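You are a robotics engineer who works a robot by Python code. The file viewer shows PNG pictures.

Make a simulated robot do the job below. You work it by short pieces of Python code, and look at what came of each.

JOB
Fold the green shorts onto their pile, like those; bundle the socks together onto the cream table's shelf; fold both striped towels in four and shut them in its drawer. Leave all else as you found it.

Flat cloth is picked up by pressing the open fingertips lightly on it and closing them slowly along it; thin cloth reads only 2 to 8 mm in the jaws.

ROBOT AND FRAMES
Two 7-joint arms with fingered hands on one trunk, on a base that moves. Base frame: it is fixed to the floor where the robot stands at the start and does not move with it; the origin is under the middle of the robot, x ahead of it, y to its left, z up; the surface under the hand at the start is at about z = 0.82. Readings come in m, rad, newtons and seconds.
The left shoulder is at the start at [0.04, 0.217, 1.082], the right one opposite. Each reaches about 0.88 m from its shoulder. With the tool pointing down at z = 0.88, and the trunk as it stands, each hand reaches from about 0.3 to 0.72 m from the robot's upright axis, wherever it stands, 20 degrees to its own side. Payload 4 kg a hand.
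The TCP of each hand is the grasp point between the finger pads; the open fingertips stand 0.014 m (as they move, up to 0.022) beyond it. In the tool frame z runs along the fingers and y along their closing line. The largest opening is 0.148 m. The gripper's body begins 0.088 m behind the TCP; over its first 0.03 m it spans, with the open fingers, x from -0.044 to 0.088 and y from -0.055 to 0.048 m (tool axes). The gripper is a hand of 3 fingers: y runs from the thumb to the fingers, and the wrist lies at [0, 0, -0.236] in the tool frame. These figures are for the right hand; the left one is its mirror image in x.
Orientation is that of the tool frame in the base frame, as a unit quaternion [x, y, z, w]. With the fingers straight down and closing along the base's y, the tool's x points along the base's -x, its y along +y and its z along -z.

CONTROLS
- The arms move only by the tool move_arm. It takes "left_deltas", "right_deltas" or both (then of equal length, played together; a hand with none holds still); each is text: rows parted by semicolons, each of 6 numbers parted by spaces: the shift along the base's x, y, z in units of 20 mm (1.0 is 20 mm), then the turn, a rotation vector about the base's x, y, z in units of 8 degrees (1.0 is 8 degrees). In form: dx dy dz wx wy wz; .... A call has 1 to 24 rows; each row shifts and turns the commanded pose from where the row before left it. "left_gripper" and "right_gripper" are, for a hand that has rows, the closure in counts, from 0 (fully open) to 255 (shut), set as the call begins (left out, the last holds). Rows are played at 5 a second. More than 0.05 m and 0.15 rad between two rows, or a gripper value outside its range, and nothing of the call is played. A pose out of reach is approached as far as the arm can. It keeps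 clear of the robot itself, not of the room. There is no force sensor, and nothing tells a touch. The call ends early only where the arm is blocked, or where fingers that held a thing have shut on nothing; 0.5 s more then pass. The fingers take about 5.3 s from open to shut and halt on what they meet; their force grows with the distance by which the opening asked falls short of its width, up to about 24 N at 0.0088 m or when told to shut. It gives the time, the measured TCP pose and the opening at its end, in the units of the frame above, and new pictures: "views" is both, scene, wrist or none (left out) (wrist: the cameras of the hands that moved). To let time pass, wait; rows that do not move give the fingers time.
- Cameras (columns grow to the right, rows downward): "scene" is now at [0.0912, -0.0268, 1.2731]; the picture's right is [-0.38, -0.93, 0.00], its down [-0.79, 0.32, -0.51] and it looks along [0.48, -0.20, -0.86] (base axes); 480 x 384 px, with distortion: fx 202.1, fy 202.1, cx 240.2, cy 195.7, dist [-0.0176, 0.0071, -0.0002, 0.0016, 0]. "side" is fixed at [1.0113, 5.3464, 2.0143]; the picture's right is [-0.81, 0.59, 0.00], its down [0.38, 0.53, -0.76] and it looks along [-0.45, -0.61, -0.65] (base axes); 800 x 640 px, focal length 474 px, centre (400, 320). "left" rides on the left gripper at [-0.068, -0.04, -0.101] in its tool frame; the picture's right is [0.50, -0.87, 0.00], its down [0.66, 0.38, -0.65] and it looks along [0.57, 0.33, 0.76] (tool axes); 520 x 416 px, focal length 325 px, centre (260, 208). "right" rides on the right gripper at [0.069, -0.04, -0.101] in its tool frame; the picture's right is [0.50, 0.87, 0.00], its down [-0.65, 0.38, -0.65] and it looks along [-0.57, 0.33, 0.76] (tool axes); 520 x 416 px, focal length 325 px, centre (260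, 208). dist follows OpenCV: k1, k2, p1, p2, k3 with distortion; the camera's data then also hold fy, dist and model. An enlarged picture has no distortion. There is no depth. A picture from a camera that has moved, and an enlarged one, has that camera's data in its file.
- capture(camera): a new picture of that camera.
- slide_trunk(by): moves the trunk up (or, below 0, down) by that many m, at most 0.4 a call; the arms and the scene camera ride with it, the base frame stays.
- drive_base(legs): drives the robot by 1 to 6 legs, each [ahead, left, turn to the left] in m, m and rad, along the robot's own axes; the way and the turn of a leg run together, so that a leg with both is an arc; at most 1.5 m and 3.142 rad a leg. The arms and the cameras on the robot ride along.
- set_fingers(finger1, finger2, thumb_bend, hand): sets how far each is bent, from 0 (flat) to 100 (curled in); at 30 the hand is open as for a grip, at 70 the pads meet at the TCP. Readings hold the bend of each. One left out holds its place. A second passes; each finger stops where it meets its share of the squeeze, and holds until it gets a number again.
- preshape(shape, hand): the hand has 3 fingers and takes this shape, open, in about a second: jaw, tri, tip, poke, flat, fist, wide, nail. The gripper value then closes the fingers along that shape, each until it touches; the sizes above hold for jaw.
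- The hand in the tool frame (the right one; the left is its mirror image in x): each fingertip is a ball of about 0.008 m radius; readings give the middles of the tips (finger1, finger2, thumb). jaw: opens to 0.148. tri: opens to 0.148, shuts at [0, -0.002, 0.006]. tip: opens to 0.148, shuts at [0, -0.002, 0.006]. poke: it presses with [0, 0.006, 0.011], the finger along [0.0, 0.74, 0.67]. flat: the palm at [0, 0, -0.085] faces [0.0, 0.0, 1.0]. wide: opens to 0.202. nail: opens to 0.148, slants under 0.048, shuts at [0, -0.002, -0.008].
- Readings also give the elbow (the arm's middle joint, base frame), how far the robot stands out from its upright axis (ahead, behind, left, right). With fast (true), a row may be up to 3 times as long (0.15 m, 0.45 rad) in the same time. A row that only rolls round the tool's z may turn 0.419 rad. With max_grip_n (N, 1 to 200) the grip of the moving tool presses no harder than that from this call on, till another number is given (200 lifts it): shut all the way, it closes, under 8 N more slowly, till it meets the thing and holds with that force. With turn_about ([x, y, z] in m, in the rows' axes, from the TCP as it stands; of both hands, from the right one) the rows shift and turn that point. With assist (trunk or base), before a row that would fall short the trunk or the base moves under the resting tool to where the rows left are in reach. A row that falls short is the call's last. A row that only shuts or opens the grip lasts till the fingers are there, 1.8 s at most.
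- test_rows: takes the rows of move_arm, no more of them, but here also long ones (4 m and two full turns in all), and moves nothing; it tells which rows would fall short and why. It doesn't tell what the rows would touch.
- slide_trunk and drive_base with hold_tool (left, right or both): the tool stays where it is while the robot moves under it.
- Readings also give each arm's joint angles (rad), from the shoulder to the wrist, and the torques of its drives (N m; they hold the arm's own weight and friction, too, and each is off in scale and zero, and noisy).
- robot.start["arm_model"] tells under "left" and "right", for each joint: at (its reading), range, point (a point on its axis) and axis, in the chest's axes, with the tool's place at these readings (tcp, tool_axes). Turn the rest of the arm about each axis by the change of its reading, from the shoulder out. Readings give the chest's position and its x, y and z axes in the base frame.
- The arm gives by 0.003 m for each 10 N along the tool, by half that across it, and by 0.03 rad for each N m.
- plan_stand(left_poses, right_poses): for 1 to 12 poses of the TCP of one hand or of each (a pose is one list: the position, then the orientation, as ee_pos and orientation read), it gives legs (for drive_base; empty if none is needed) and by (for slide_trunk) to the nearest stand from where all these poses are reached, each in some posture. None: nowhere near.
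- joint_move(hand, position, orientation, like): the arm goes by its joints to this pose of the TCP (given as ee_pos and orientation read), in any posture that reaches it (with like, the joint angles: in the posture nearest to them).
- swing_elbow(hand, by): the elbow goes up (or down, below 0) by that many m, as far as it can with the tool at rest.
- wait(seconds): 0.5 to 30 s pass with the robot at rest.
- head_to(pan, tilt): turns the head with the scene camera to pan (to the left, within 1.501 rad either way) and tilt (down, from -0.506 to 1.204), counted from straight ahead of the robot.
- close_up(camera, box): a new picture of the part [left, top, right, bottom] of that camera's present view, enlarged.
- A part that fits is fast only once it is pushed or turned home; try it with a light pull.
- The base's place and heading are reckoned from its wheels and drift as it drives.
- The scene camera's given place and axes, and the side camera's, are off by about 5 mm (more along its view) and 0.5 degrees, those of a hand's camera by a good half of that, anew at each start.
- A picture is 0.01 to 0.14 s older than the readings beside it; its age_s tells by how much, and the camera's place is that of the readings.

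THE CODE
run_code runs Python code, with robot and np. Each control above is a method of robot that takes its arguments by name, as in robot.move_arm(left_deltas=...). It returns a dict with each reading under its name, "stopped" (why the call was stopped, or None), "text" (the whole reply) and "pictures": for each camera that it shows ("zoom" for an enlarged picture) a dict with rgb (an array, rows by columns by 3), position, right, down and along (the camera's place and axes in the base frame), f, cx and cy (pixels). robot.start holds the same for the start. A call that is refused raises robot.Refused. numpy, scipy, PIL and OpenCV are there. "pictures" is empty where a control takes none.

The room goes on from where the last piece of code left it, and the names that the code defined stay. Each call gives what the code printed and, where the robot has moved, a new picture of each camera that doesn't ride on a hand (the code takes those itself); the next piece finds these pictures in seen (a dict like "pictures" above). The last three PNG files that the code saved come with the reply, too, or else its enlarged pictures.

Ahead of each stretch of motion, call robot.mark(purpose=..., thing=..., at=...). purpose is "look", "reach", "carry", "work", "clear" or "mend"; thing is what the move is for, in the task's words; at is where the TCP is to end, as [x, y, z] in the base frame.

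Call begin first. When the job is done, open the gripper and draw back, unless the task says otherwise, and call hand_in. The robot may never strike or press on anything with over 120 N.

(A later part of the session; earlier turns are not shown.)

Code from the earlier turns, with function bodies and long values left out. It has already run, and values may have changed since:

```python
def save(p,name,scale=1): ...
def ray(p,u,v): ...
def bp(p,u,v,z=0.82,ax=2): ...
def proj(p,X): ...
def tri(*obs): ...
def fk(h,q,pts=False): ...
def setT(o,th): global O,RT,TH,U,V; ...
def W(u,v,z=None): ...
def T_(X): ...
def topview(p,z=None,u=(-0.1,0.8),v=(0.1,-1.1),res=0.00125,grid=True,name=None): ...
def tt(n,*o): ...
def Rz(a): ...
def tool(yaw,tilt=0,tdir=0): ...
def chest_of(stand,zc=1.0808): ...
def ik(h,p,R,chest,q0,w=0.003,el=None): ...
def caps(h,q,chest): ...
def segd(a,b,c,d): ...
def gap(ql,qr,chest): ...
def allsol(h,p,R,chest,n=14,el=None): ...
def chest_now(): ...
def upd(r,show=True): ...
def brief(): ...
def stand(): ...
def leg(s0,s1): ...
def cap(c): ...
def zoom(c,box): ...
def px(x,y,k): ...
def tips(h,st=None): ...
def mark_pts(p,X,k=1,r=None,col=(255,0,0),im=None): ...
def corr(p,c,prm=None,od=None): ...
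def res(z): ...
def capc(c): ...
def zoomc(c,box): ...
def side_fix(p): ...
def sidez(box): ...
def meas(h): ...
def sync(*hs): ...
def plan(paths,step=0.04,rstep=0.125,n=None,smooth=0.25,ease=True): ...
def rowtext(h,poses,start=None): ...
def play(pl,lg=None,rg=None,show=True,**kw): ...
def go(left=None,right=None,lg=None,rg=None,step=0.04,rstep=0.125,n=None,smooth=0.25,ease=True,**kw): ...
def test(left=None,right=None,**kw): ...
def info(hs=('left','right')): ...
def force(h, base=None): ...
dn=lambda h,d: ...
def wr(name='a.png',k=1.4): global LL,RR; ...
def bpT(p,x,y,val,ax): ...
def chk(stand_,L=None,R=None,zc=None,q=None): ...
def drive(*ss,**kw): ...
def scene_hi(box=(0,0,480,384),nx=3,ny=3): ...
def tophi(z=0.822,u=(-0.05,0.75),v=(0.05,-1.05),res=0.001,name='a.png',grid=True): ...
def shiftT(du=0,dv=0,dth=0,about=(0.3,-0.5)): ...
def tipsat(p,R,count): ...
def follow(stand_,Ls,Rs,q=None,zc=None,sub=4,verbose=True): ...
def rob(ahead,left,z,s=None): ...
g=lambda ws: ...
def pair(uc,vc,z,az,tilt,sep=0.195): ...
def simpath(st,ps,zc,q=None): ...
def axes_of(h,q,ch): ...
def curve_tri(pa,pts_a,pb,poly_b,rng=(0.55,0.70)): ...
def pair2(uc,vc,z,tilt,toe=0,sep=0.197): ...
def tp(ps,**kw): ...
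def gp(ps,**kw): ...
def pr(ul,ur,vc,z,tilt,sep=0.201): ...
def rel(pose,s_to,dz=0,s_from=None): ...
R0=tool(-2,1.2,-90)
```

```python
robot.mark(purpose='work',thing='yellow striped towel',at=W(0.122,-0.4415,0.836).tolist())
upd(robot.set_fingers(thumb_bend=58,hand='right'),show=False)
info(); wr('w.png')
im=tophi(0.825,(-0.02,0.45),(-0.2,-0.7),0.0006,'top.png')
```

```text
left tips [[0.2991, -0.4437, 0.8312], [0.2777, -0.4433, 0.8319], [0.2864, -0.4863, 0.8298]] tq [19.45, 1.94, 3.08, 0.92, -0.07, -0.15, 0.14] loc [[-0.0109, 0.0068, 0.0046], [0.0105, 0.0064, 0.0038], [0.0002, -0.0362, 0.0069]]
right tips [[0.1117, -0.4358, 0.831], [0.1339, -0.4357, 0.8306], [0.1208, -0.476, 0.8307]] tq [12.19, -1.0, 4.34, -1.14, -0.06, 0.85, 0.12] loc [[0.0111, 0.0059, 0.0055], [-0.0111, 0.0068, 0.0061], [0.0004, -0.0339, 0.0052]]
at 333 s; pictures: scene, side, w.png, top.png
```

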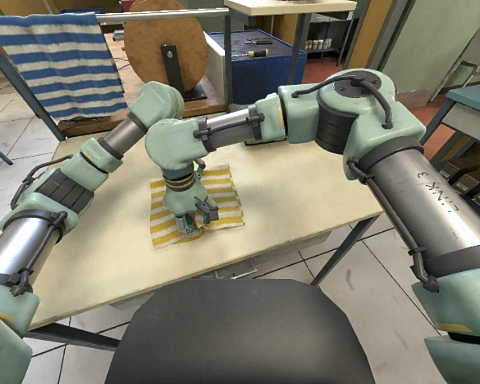

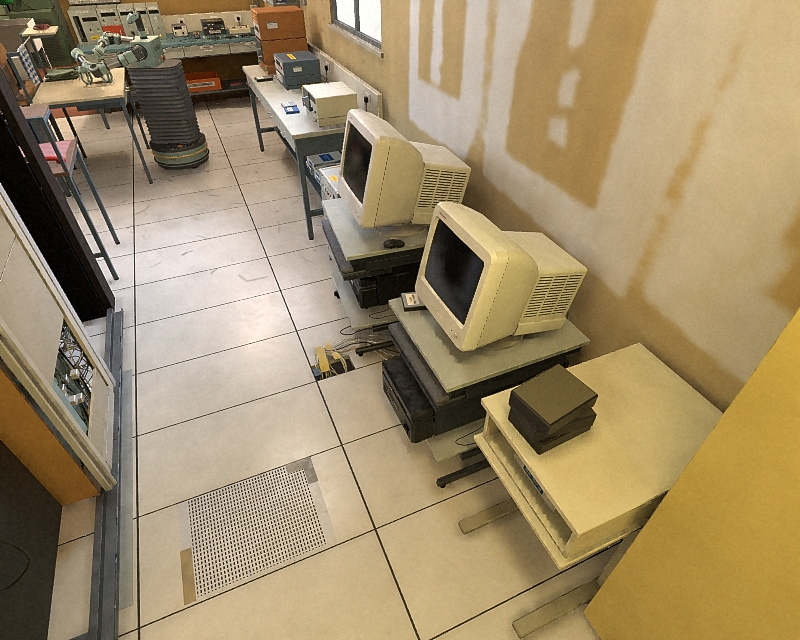

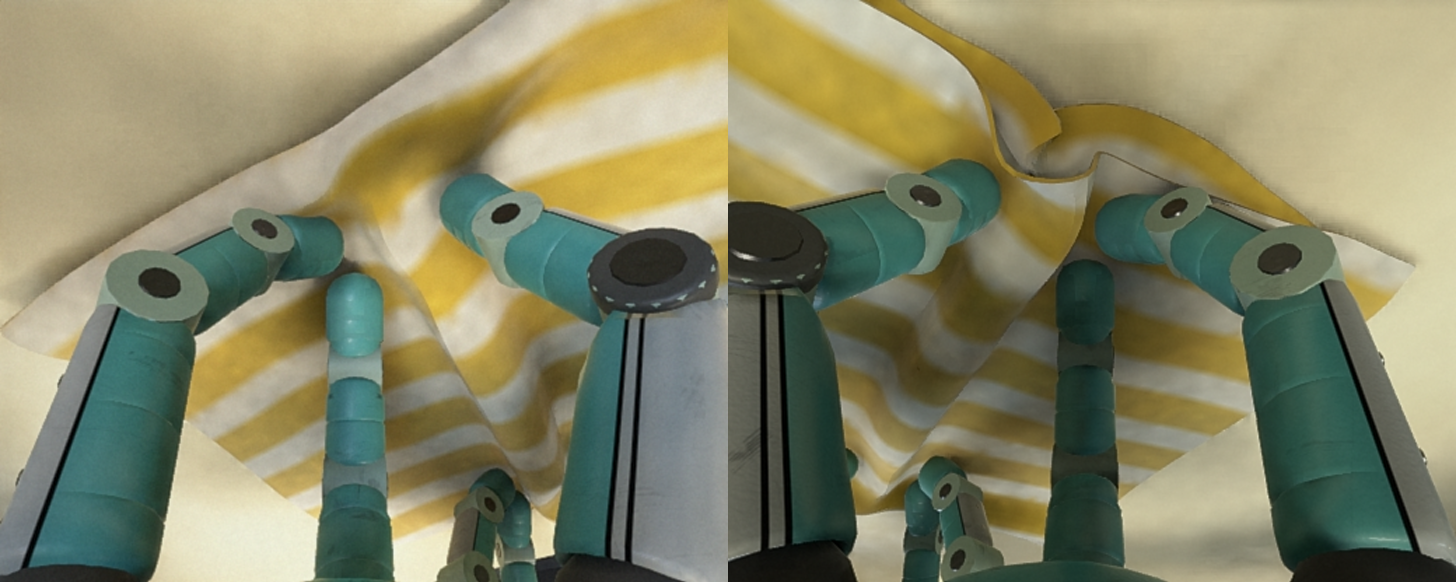

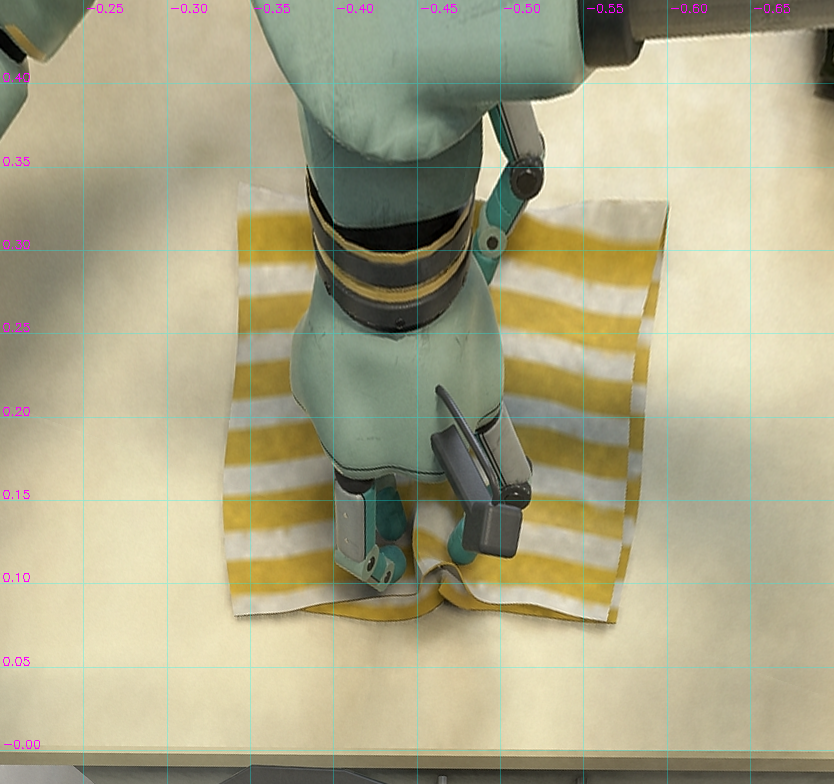

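```python
go(left=[(W(0.288,-0.4485,0.8318),tool(-2,-2.0,-90))],right=[(None,None)],show=False)
for h in ('left','right'): upd(robot.set_fingers(thumb_bend=72,hand=h),show=False)
go(left=[(W(0.288,-0.4485,0.834),None)],right=[(W(0.122,-0.4405,0.834),None)],lg=255,rg=255,n=3)
info(); wr('w.png')
im=tophi(0.825,(-0.02,0.45),(-0.2,-0.7),0.0006,'top.png')
```

```text
left err mm [-0.1 -2.5  4.9] deg 0.9 rows 1
right err mm [ 0.4 -1.8  5. ] deg 1.1 rows 1
left err mm [-0.2 -1.6  1.9] deg 0.2 rows 3
right err mm [ 1.1 -0.9  2.4] deg 0.3 rows 3
L T [ 0.2878 -0.4501  0.8359] z [ 0.    0.03 -1.  ] y [0.04 1.   0.03] w 0.0071 bend [71.0, 71.0, 68.0] q [ 1.28  0.44 -1.04  1.43  2.23 -2.53 -2.53]
R T [ 0.1231 -0.4414  0.8364] z [ 0.    0.03 -1.  ] y [0.03 1.   0.03] w 0.0051 bend [71.0, 71.0, 68.0] q [ 1.76 -0.08 -1.78  1.6   2.22 -1.56  0.22]
stand [ -0.303  -0.419 -20.013] chest z 1.0717 t 338.2
left tips [[0.2925, -0.4438, 0.8311], [0.2821, -0.443, 0.8338], [0.2874, -0.4592, 0.831]] tq [19.95, 3.06, 3.08, 1.76, -0.38, -0.26, 0.24] loc [[-0.0045, 0.0063, 0.005], [0.0059, 0.0068, 0.0023], [0.0, -0.0092, 0.0046]]
right tips [[0.1179, -0.4349, 0.8327], [0.1274, -0.4352, 0.8316], [0.1221, -0.4513, 0.8313]] tq [14.09, -1.77, 4.91, -1.3, 0.4, 0.2, 0.01] loc [[0.0054, 0.0062, 0.0039], [-0.0041, 0.0062, 0.005], [0.0007, -0.01, 0.0048]]
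at 338 s; pictures: scene, side, w.png, top.png
```

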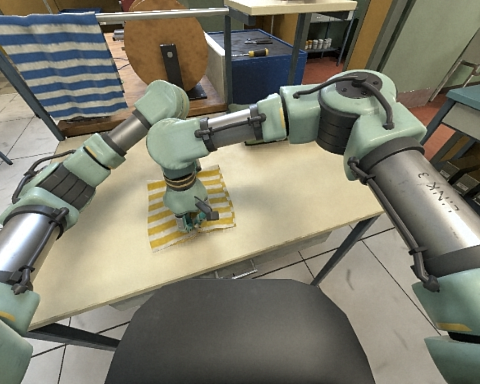

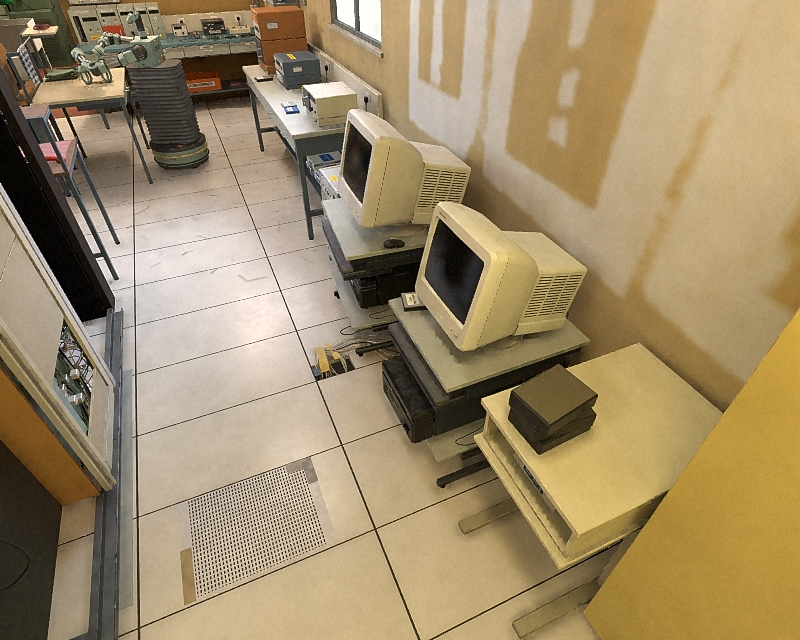

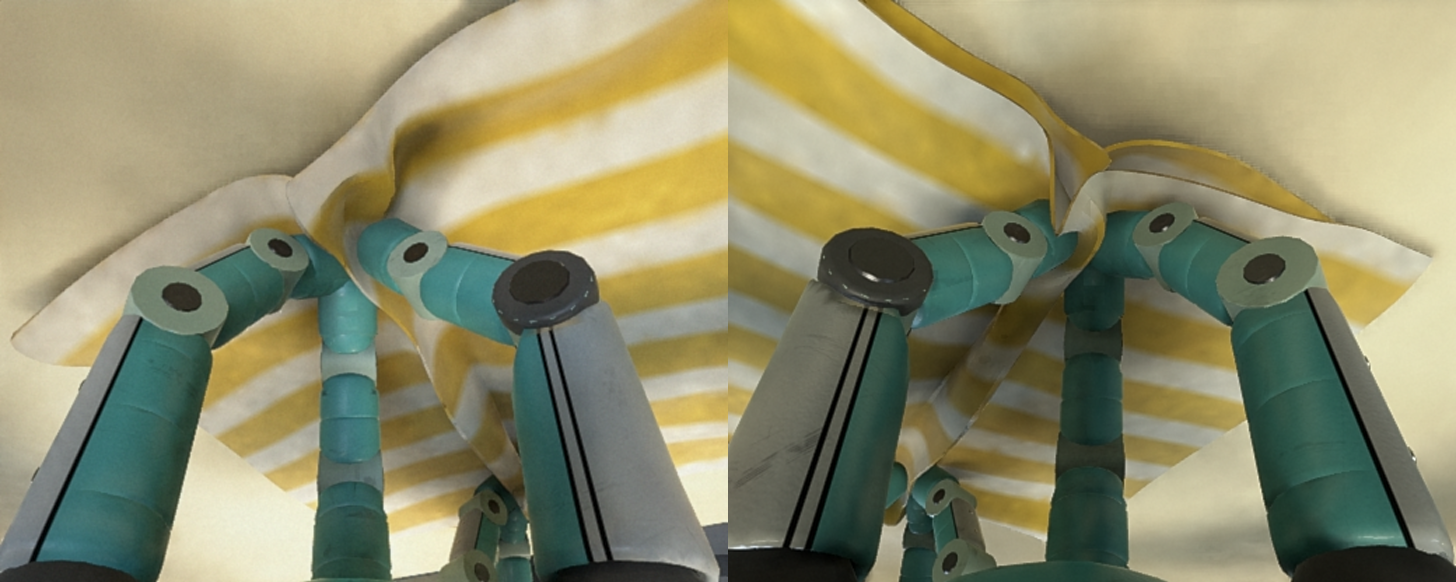

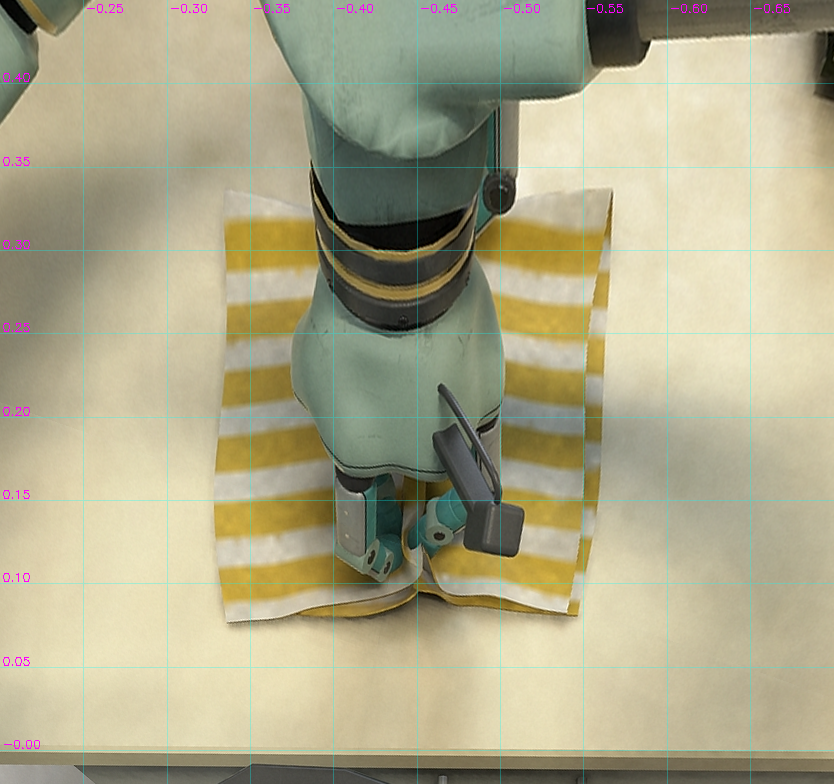

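```python
SD=(-0.50,-0.655,0)
def orbit(c0,az0,c1,az1,sep,z0,z1,tilt1,n=4):
    out=[]
    for t in np.linspace(0,1,n+1)[1:]:
        c=np.array(c0)*(1-t)+np.array(c1)*t; out.append(pair(c[0],c[1],z0+(z1-z0)*t,az0+(az1-az0)*t,tilt1*t,sep))
    return out
Lf,Rf=pair(0.125,-0.655,0.975,0,20,0.166); a,b=rel(Lf,SD),rel(Rf,SD); c1=(T_(a[0])+T_(b[0]))/2; print(c1)
lift=((W(0.288,-0.449,0.965),tool(-2,0,0)),(W(0.122,-0.441,0.965),tool(-2,0,0)))
ps=[lift]+orbit((0.205,-0.445),-92.5,c1[:2],stand()[2],0.166,0.965,0.975,20)
r=tp(ps)
robot.mark(purpose='work',thing='yellow striped towel',at=W(-0.008,-0.572,0.84).tolist())
gp([lift],step=0.025)
Zd=sidez([60,40,130,95]); save(Zd,'zd.png',1.2); wr('w.png'); S=capc('scene'); save(S,'s.png',2)
```

```text
[ 0.2841 -0.6327  0.975 ]
15 rows: every row is in reach
left fingertips at the last pose, as now bent (base frame): [[0.561, -0.225, 0.967], [0.555, -0.233, 0.969], [0.572, -0.237, 0.973]]
right fingertips at the last pose, as now bent (base frame): [[0.467, -0.373, 0.968], [0.472, -0.365, 0.967], [0.482, -0.377, 0.972]]
left err mm [ 0.3  0.3 -0.6] deg 0.4 rows 7
right err mm [ 0.4 -0.3 -1.1] deg 0.3 rows 7
L T [ 0.2883 -0.4487  0.9644] z [ 0.  0. -1.] y [0.04 1.   0.  ] w 0.0068 bend [71.0, 71.0, 68.0] q [ 1.64  0.47 -1.25  1.37  2.53 -2.49 -2.52]
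R T [ 0.1224 -0.4413  0.9639] z [-0.  0. -1.] y [0.03 1.   0.  ] w 0.0048 bend [71.0, 71.0, 68.0] q [ 2.   -0.09 -1.69  1.51  2.54 -1.74  0.2 ]
stand [ -0.303  -0.419 -20.013] chest z 1.0747 t 340.1
at 343 s; pictures: scene, side, zd.png, w.png, s.png
```

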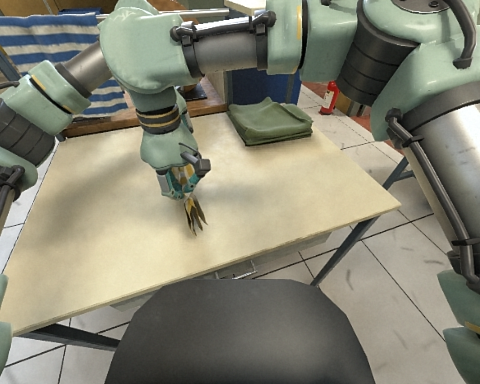

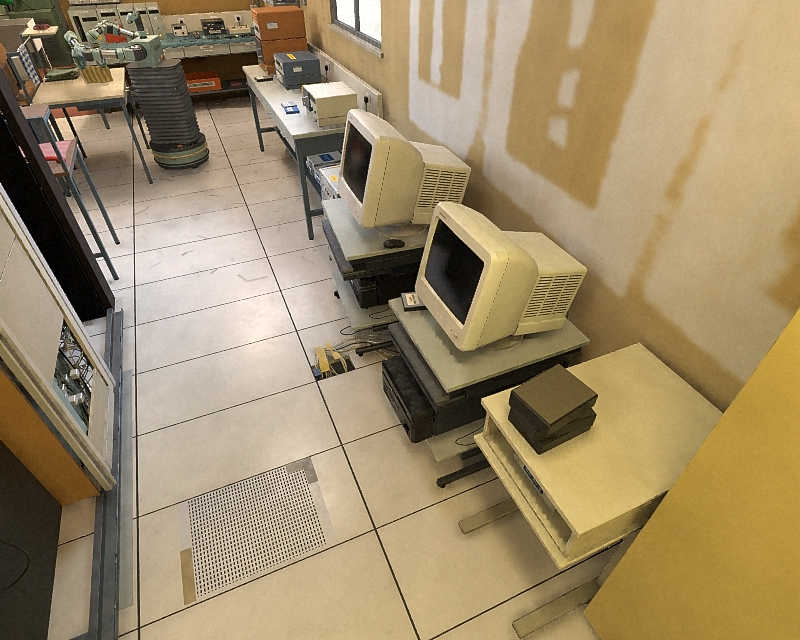

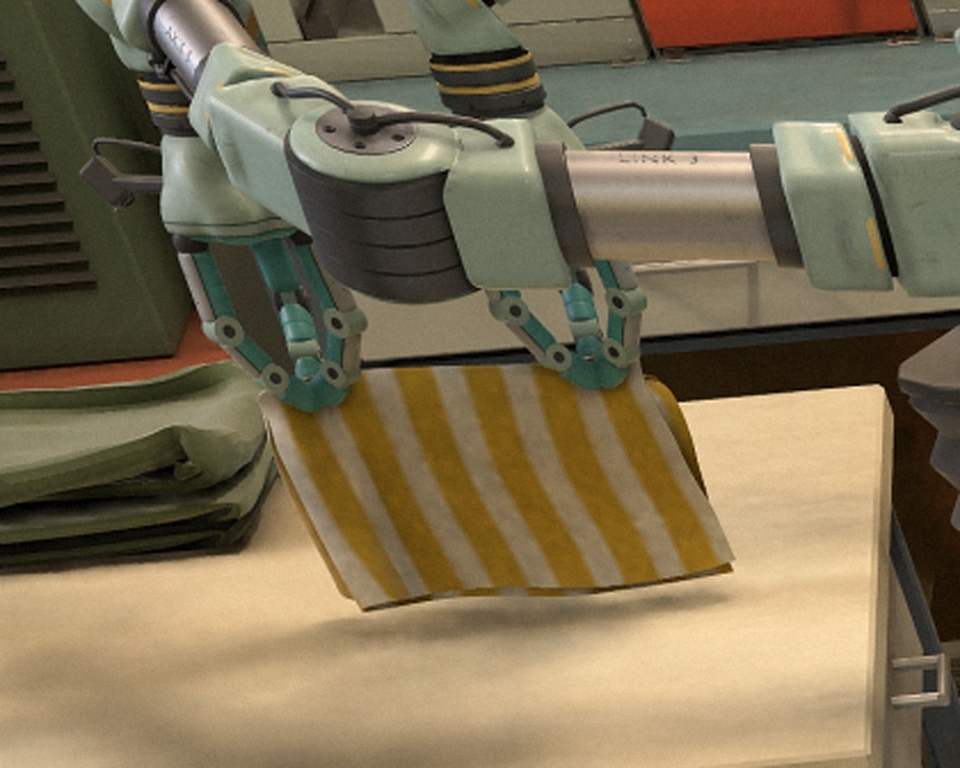

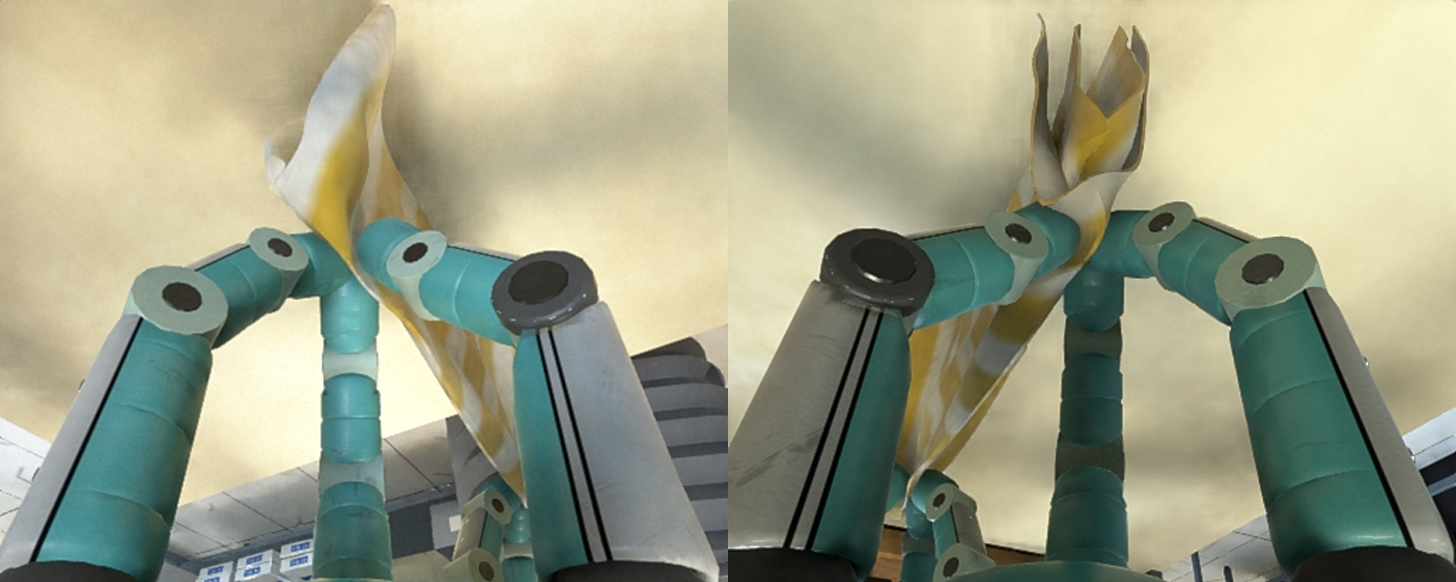

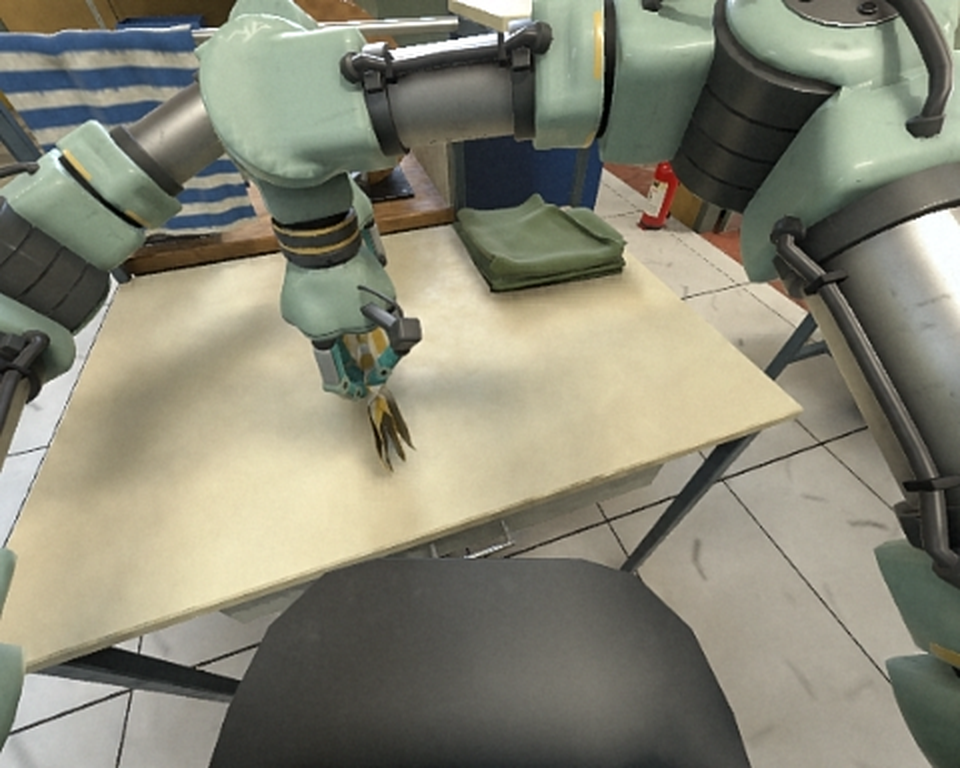

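```python
Lf,Rf=pair(0.16,-0.655,0.968,0,30,0.166); a,b=rel(Lf,SD),rel(Rf,SD); c1=(T_(a[0])+T_(b[0]))/2; print(c1)
ps=orbit((0.205,-0.445),-92.5,c1[:2],stand()[2],0.166,0.965,0.968,30)
r=tp(ps)
if 'every row is in reach' in r['text']:
    gp(ps,step=0.03,rstep=0.11)
    drive(SD)
    Zd=sidez([70,40,150,100]); save(Zd,'zd.png',1.2); wr('w.png'); S=capc('scene'); save(S,'s.png',2)
```

```text
[ 0.3169 -0.6447  0.968 ]
12 rows: every row is in reach
left fingertips at the last pose, as now bent (base frame): [[0.592, -0.245, 0.96], [0.586, -0.253, 0.962], [0.601, -0.256, 0.968]]
right fingertips at the last pose, as now bent (base frame): [[0.496, -0.393, 0.96], [0.503, -0.384, 0.96], [0.512, -0.396, 0.968]]
left err mm [ 0.4 -0.8 -1. ] deg 0.3 rows 14
right err mm [-0.2 -1.7 -1.2] deg 0.2 rows 14
L T [ 0.3457 -0.5675  0.967 ] z [ 0.47 -0.17 -0.87] y [-0.81  0.3  -0.5 ] w 0.0068 bend [71.0, 71.0, 68.0] q [ 1.59  0.32 -1.26  1.44  1.74 -2.   -1.46]
R T [ 0.2883 -0.7244  0.9668] z [ 0.47 -0.17 -0.87] y [-0.82  0.3  -0.5 ] w 0.0048 bend [71.0, 71.0, 68.0] q [ 1.6   0.34 -1.27  1.45  1.74 -1.98 -1.46]
stand [ -0.303  -0.419 -20.013] chest z 1.0725 t 351.0
L T [ 0.1592 -0.5803  0.9668] z [ 0.5  -0.   -0.87] y [-0.87  0.01 -0.5 ] w 0.0068 bend [71.0, 71.0, 68.0] q [ 1.59  0.32 -1.26  1.44  1.74 -2.   -1.46]
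R T [ 0.158  -0.7469  0.9662] z [ 0.5  -0.   -0.87] y [-0.87  0.   -0.5 ] w 0.0048 bend [71.0, 71.0, 68.0] q [ 1.59  0.34 -1.27  1.45  1.74 -1.98 -1.46]
stand [-0.503 -0.658 -0.132] chest z 1.0725 t 354.4
at 358 s; pictures: scene, side, zd.png, w.png, s.png
```

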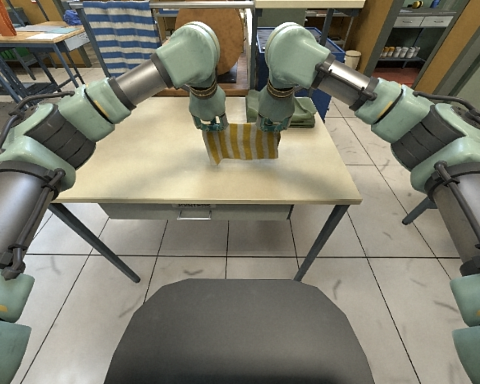

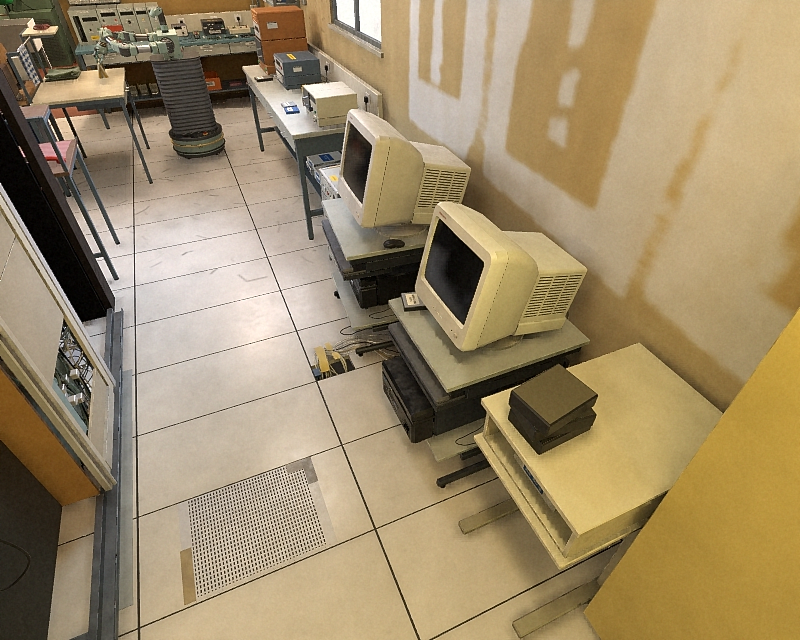

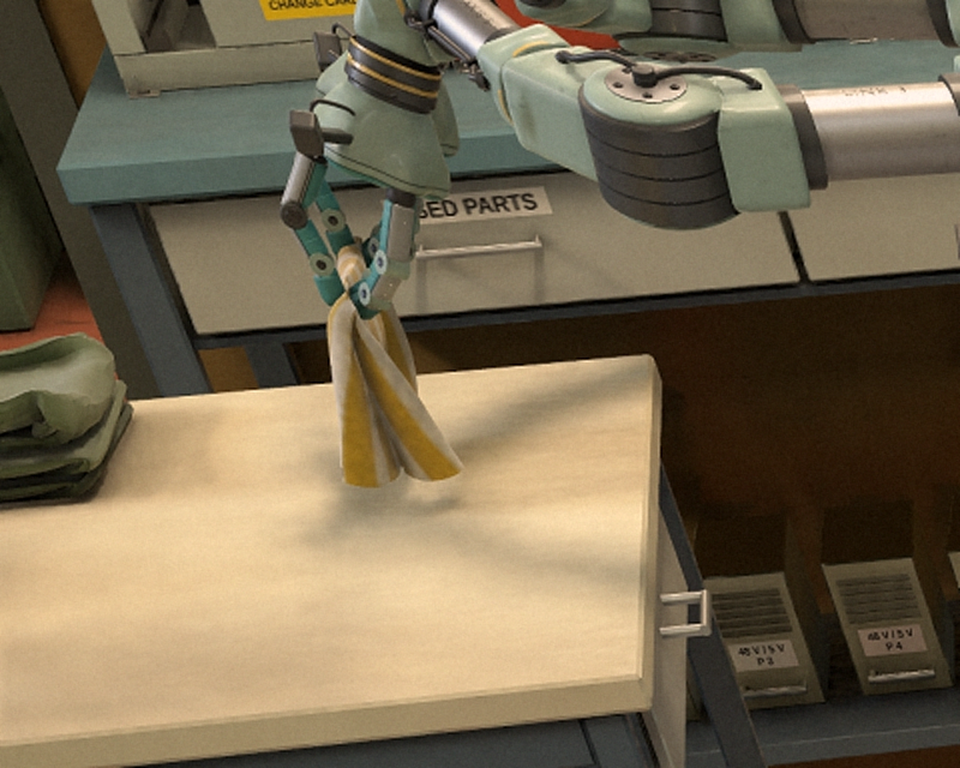

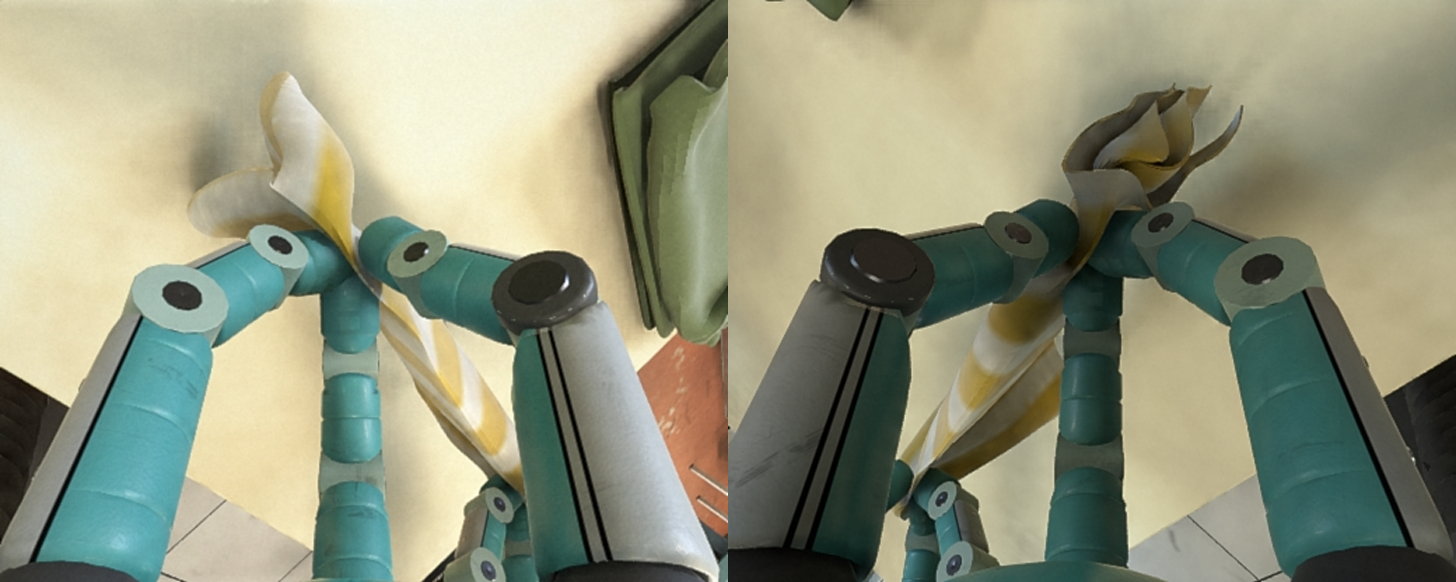

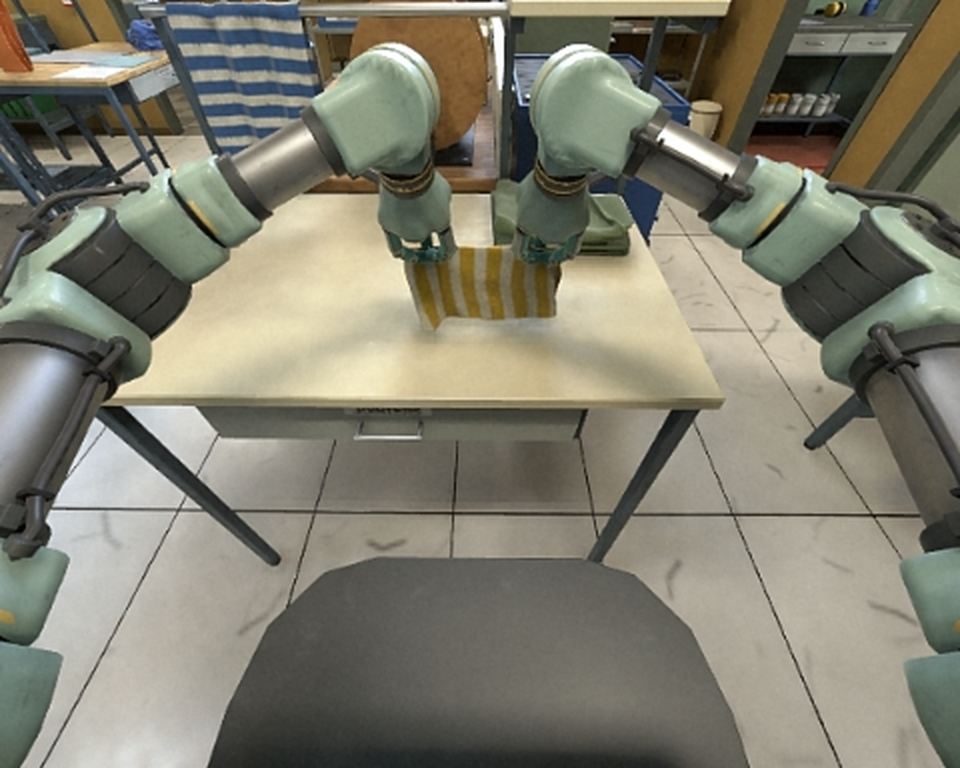

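```python
Zs=zoomc('scene',[85,170,375,240]); print(Zs['rgb'].shape); save(Zs,'zs.png',3)
Zh=zoomc('scene',[160,190,230,230]); save(Zh,'zh.png',2)
Zd2=sidez([112,70,142,105]); save(Zd2,'zd2.png',1.2)
print('FR',T_(bp(S,*px(724,399,2),0.82)).round(3),'edge',[T_(bp(S,*px(x,y,2),0.82)).round(3) for x,y in [(130,397),(400,399)]])
```

```text
(384, 480, 3)
FR [-0.001 -1.014  0.82 ] edge [array([ 0.002, -0.138,  0.82 ]), array([-0.001, -0.542,  0.82 ])]
at 364 s; pictures: zs.png, zh.png, zd2.png
```

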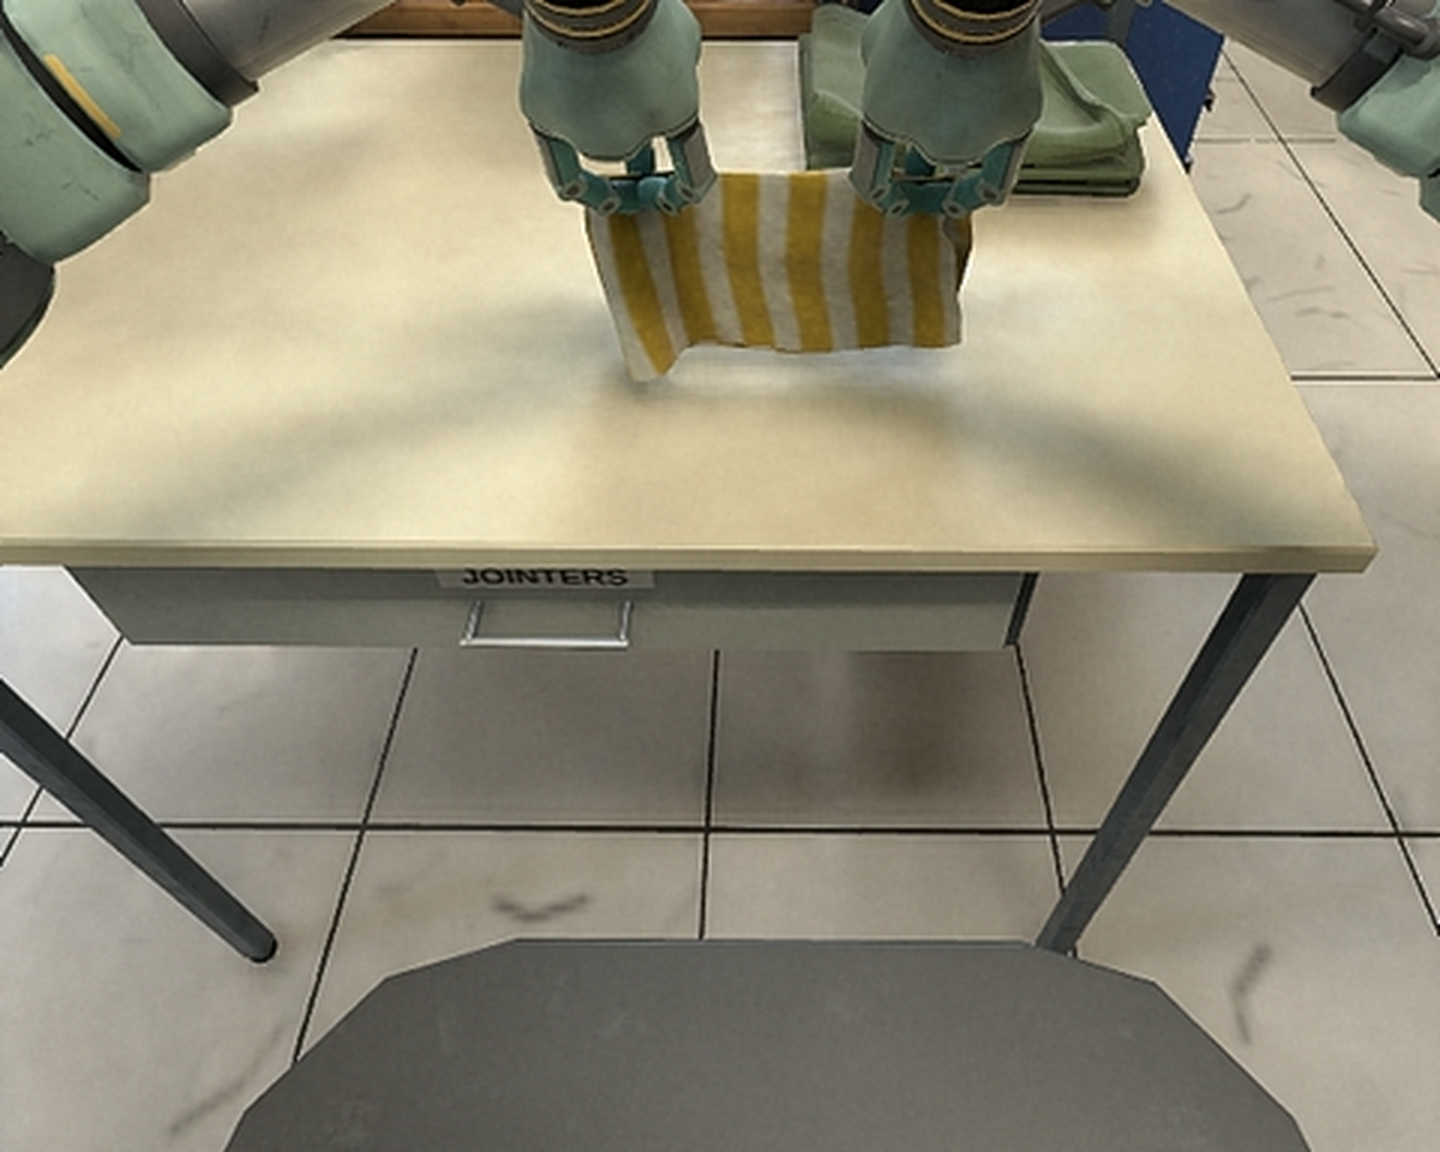

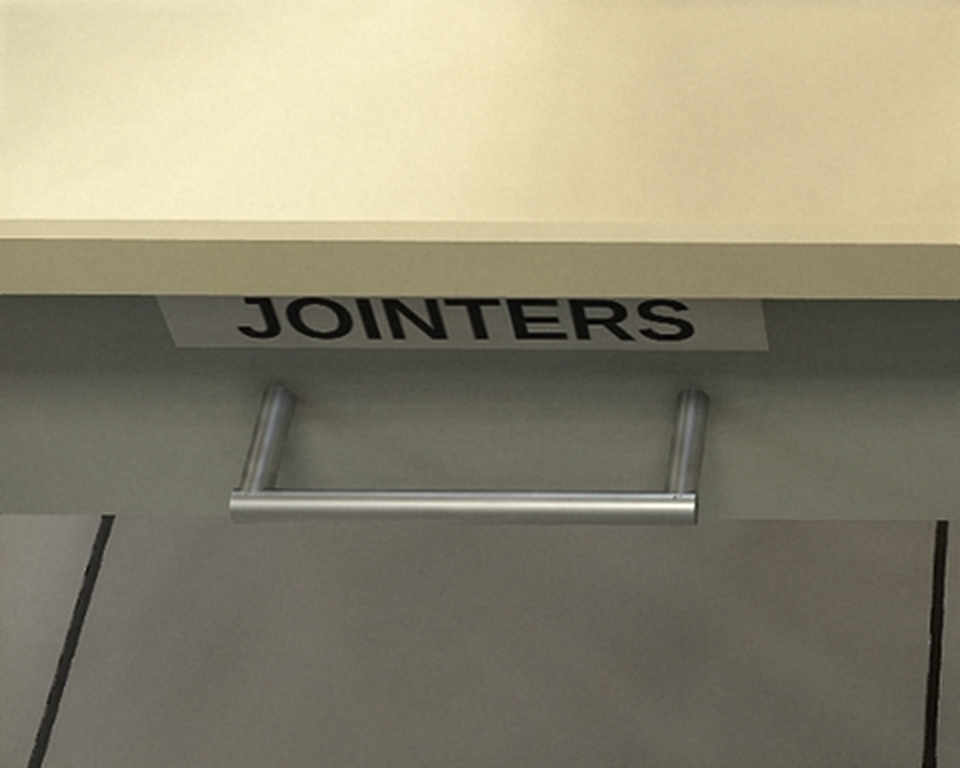

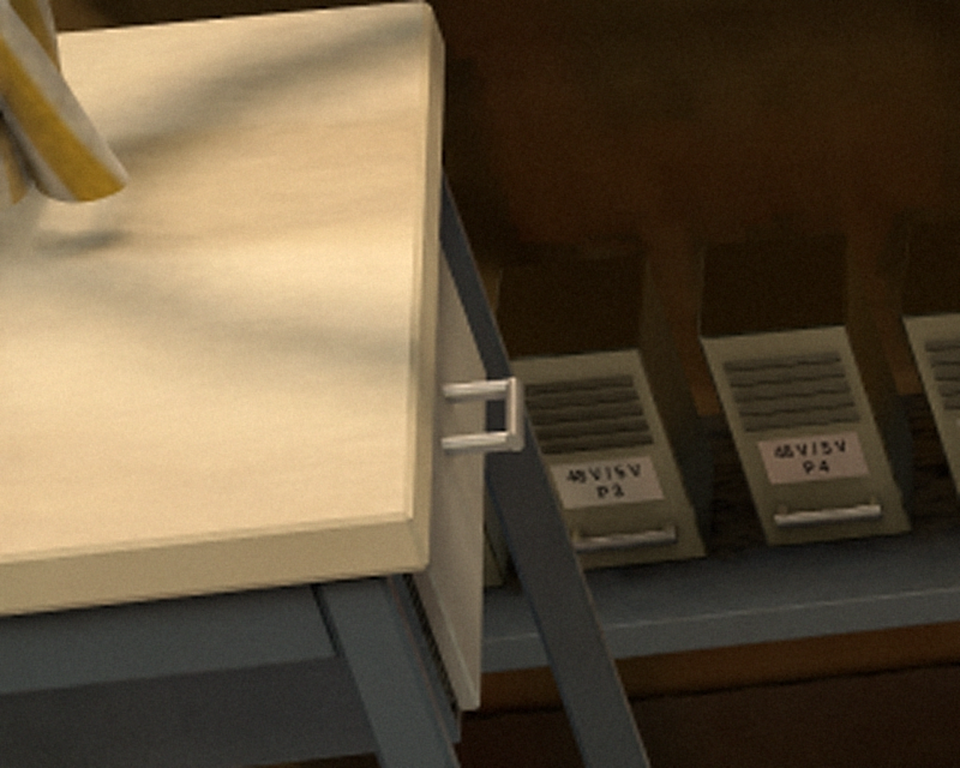

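```python
HL=tt('handle L end',(Zh,*px(231,506,2)),(Zd2,*px(516,447,1.2)))
HR=tt('handle R end',(Zh,*px(697,508,2)),(Zd2,*px(513,381,1.2)))
tt('post L base',(Zh,*px(280,393,2)),(Zd2,*px(441,441,1.2)))
tt('post R base',(Zh,*px(694,396,2)),(Zd2,*px(441,391,1.2)))
tt('panel BL',(Zs,*px(133,643,3)),(Zd2,*px(478,707,1.2)))
print('panel BR',bpT(Zs,*px(1004,649,3),0.012,0).round(3))
print('edge top',[bpT(Zh,*px(x,y,2),0.82,2).round(4) for x,y in [(480,221),(480,240)]],'edge bottom',bpT(Zh,*px(480,297,2),-0.003,0).round(4))
vc=-0.66; sp=0.167
ps=[pair(0.168,vc,0.938,0,42,sp),pair(0.09,vc,0.905,0,52,sp),pair(0.03,vc,0.866,0,58,sp),pair(0.0,vc,0.846,0,60,sp)]
r=tp(ps)
if 'every row is in reach' in r['text']:
    gp(ps,step=0.018)
    Zd=sidez([85,55,135,95]); save(Zd,'zd.png',1.2); wr('w.png')
    im=tophi(0.828,(-0.08,0.25),(-0.45,-0.87),0.0005,'top.png')
```

```text
handle L end [-0.0132 -0.4561  0.7337] [0.0018, 0.0018]
handle R end [-0.0142 -0.5659  0.737 ] [0.0004, 0.0004]
post L base [ 0.0182 -0.4623  0.7377] [0.0007, 0.0007]
post R base [ 0.0189 -0.5619  0.7366] [0.0002, 0.0002]
panel BL [ 0.021  -0.2032  0.684 ] [0.0028, 0.0028]
panel BR [ 0.012 -0.819  0.696]
edge top [array([ 0.0032, -0.5269,  0.82  ]), array([-0.0022, -0.5277,  0.82  ])] edge bottom [-0.003  -0.5247  0.8017]
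8 rows: every row is in reach
left fingertips at the last pose, as now bent (base frame): [[0.255, -0.179, 0.837], [0.252, -0.188, 0.839], [0.262, -0.184, 0.852]]
right fingertips at the last pose, as now bent (base frame): [[0.216, -0.35, 0.839], [0.219, -0.34, 0.838], [0.226, -0.347, 0.852]]
left err mm [-0.5 -0.  -0.3] deg 0.2 rows 14
right err mm [-0.3 -0.7  0.1] deg 0.4 rows 14
L T [-0.0005 -0.5765  0.8457] z [ 0.87 -0.   -0.5 ] y [-0.5   0.   -0.87] w 0.0068 bend [71.0, 71.0, 68.0] q [ 1.15  0.47 -1.55  2.38  1.07 -2.45 -0.6 ]
R T [-0.0003 -0.7442  0.8461] z [ 0.86  0.   -0.5 ] y [-0.5   0.   -0.86] w 0.0044 bend [71.0, 71.0, 68.0] q [ 1.16  0.48 -1.55  2.38  1.06 -2.43 -0.61]
stand [-0.503 -0.658 -0.132] chest z 1.0725 t 370.8
at 376 s; pictures: scene, side, zd.png, w.png, top.png
```

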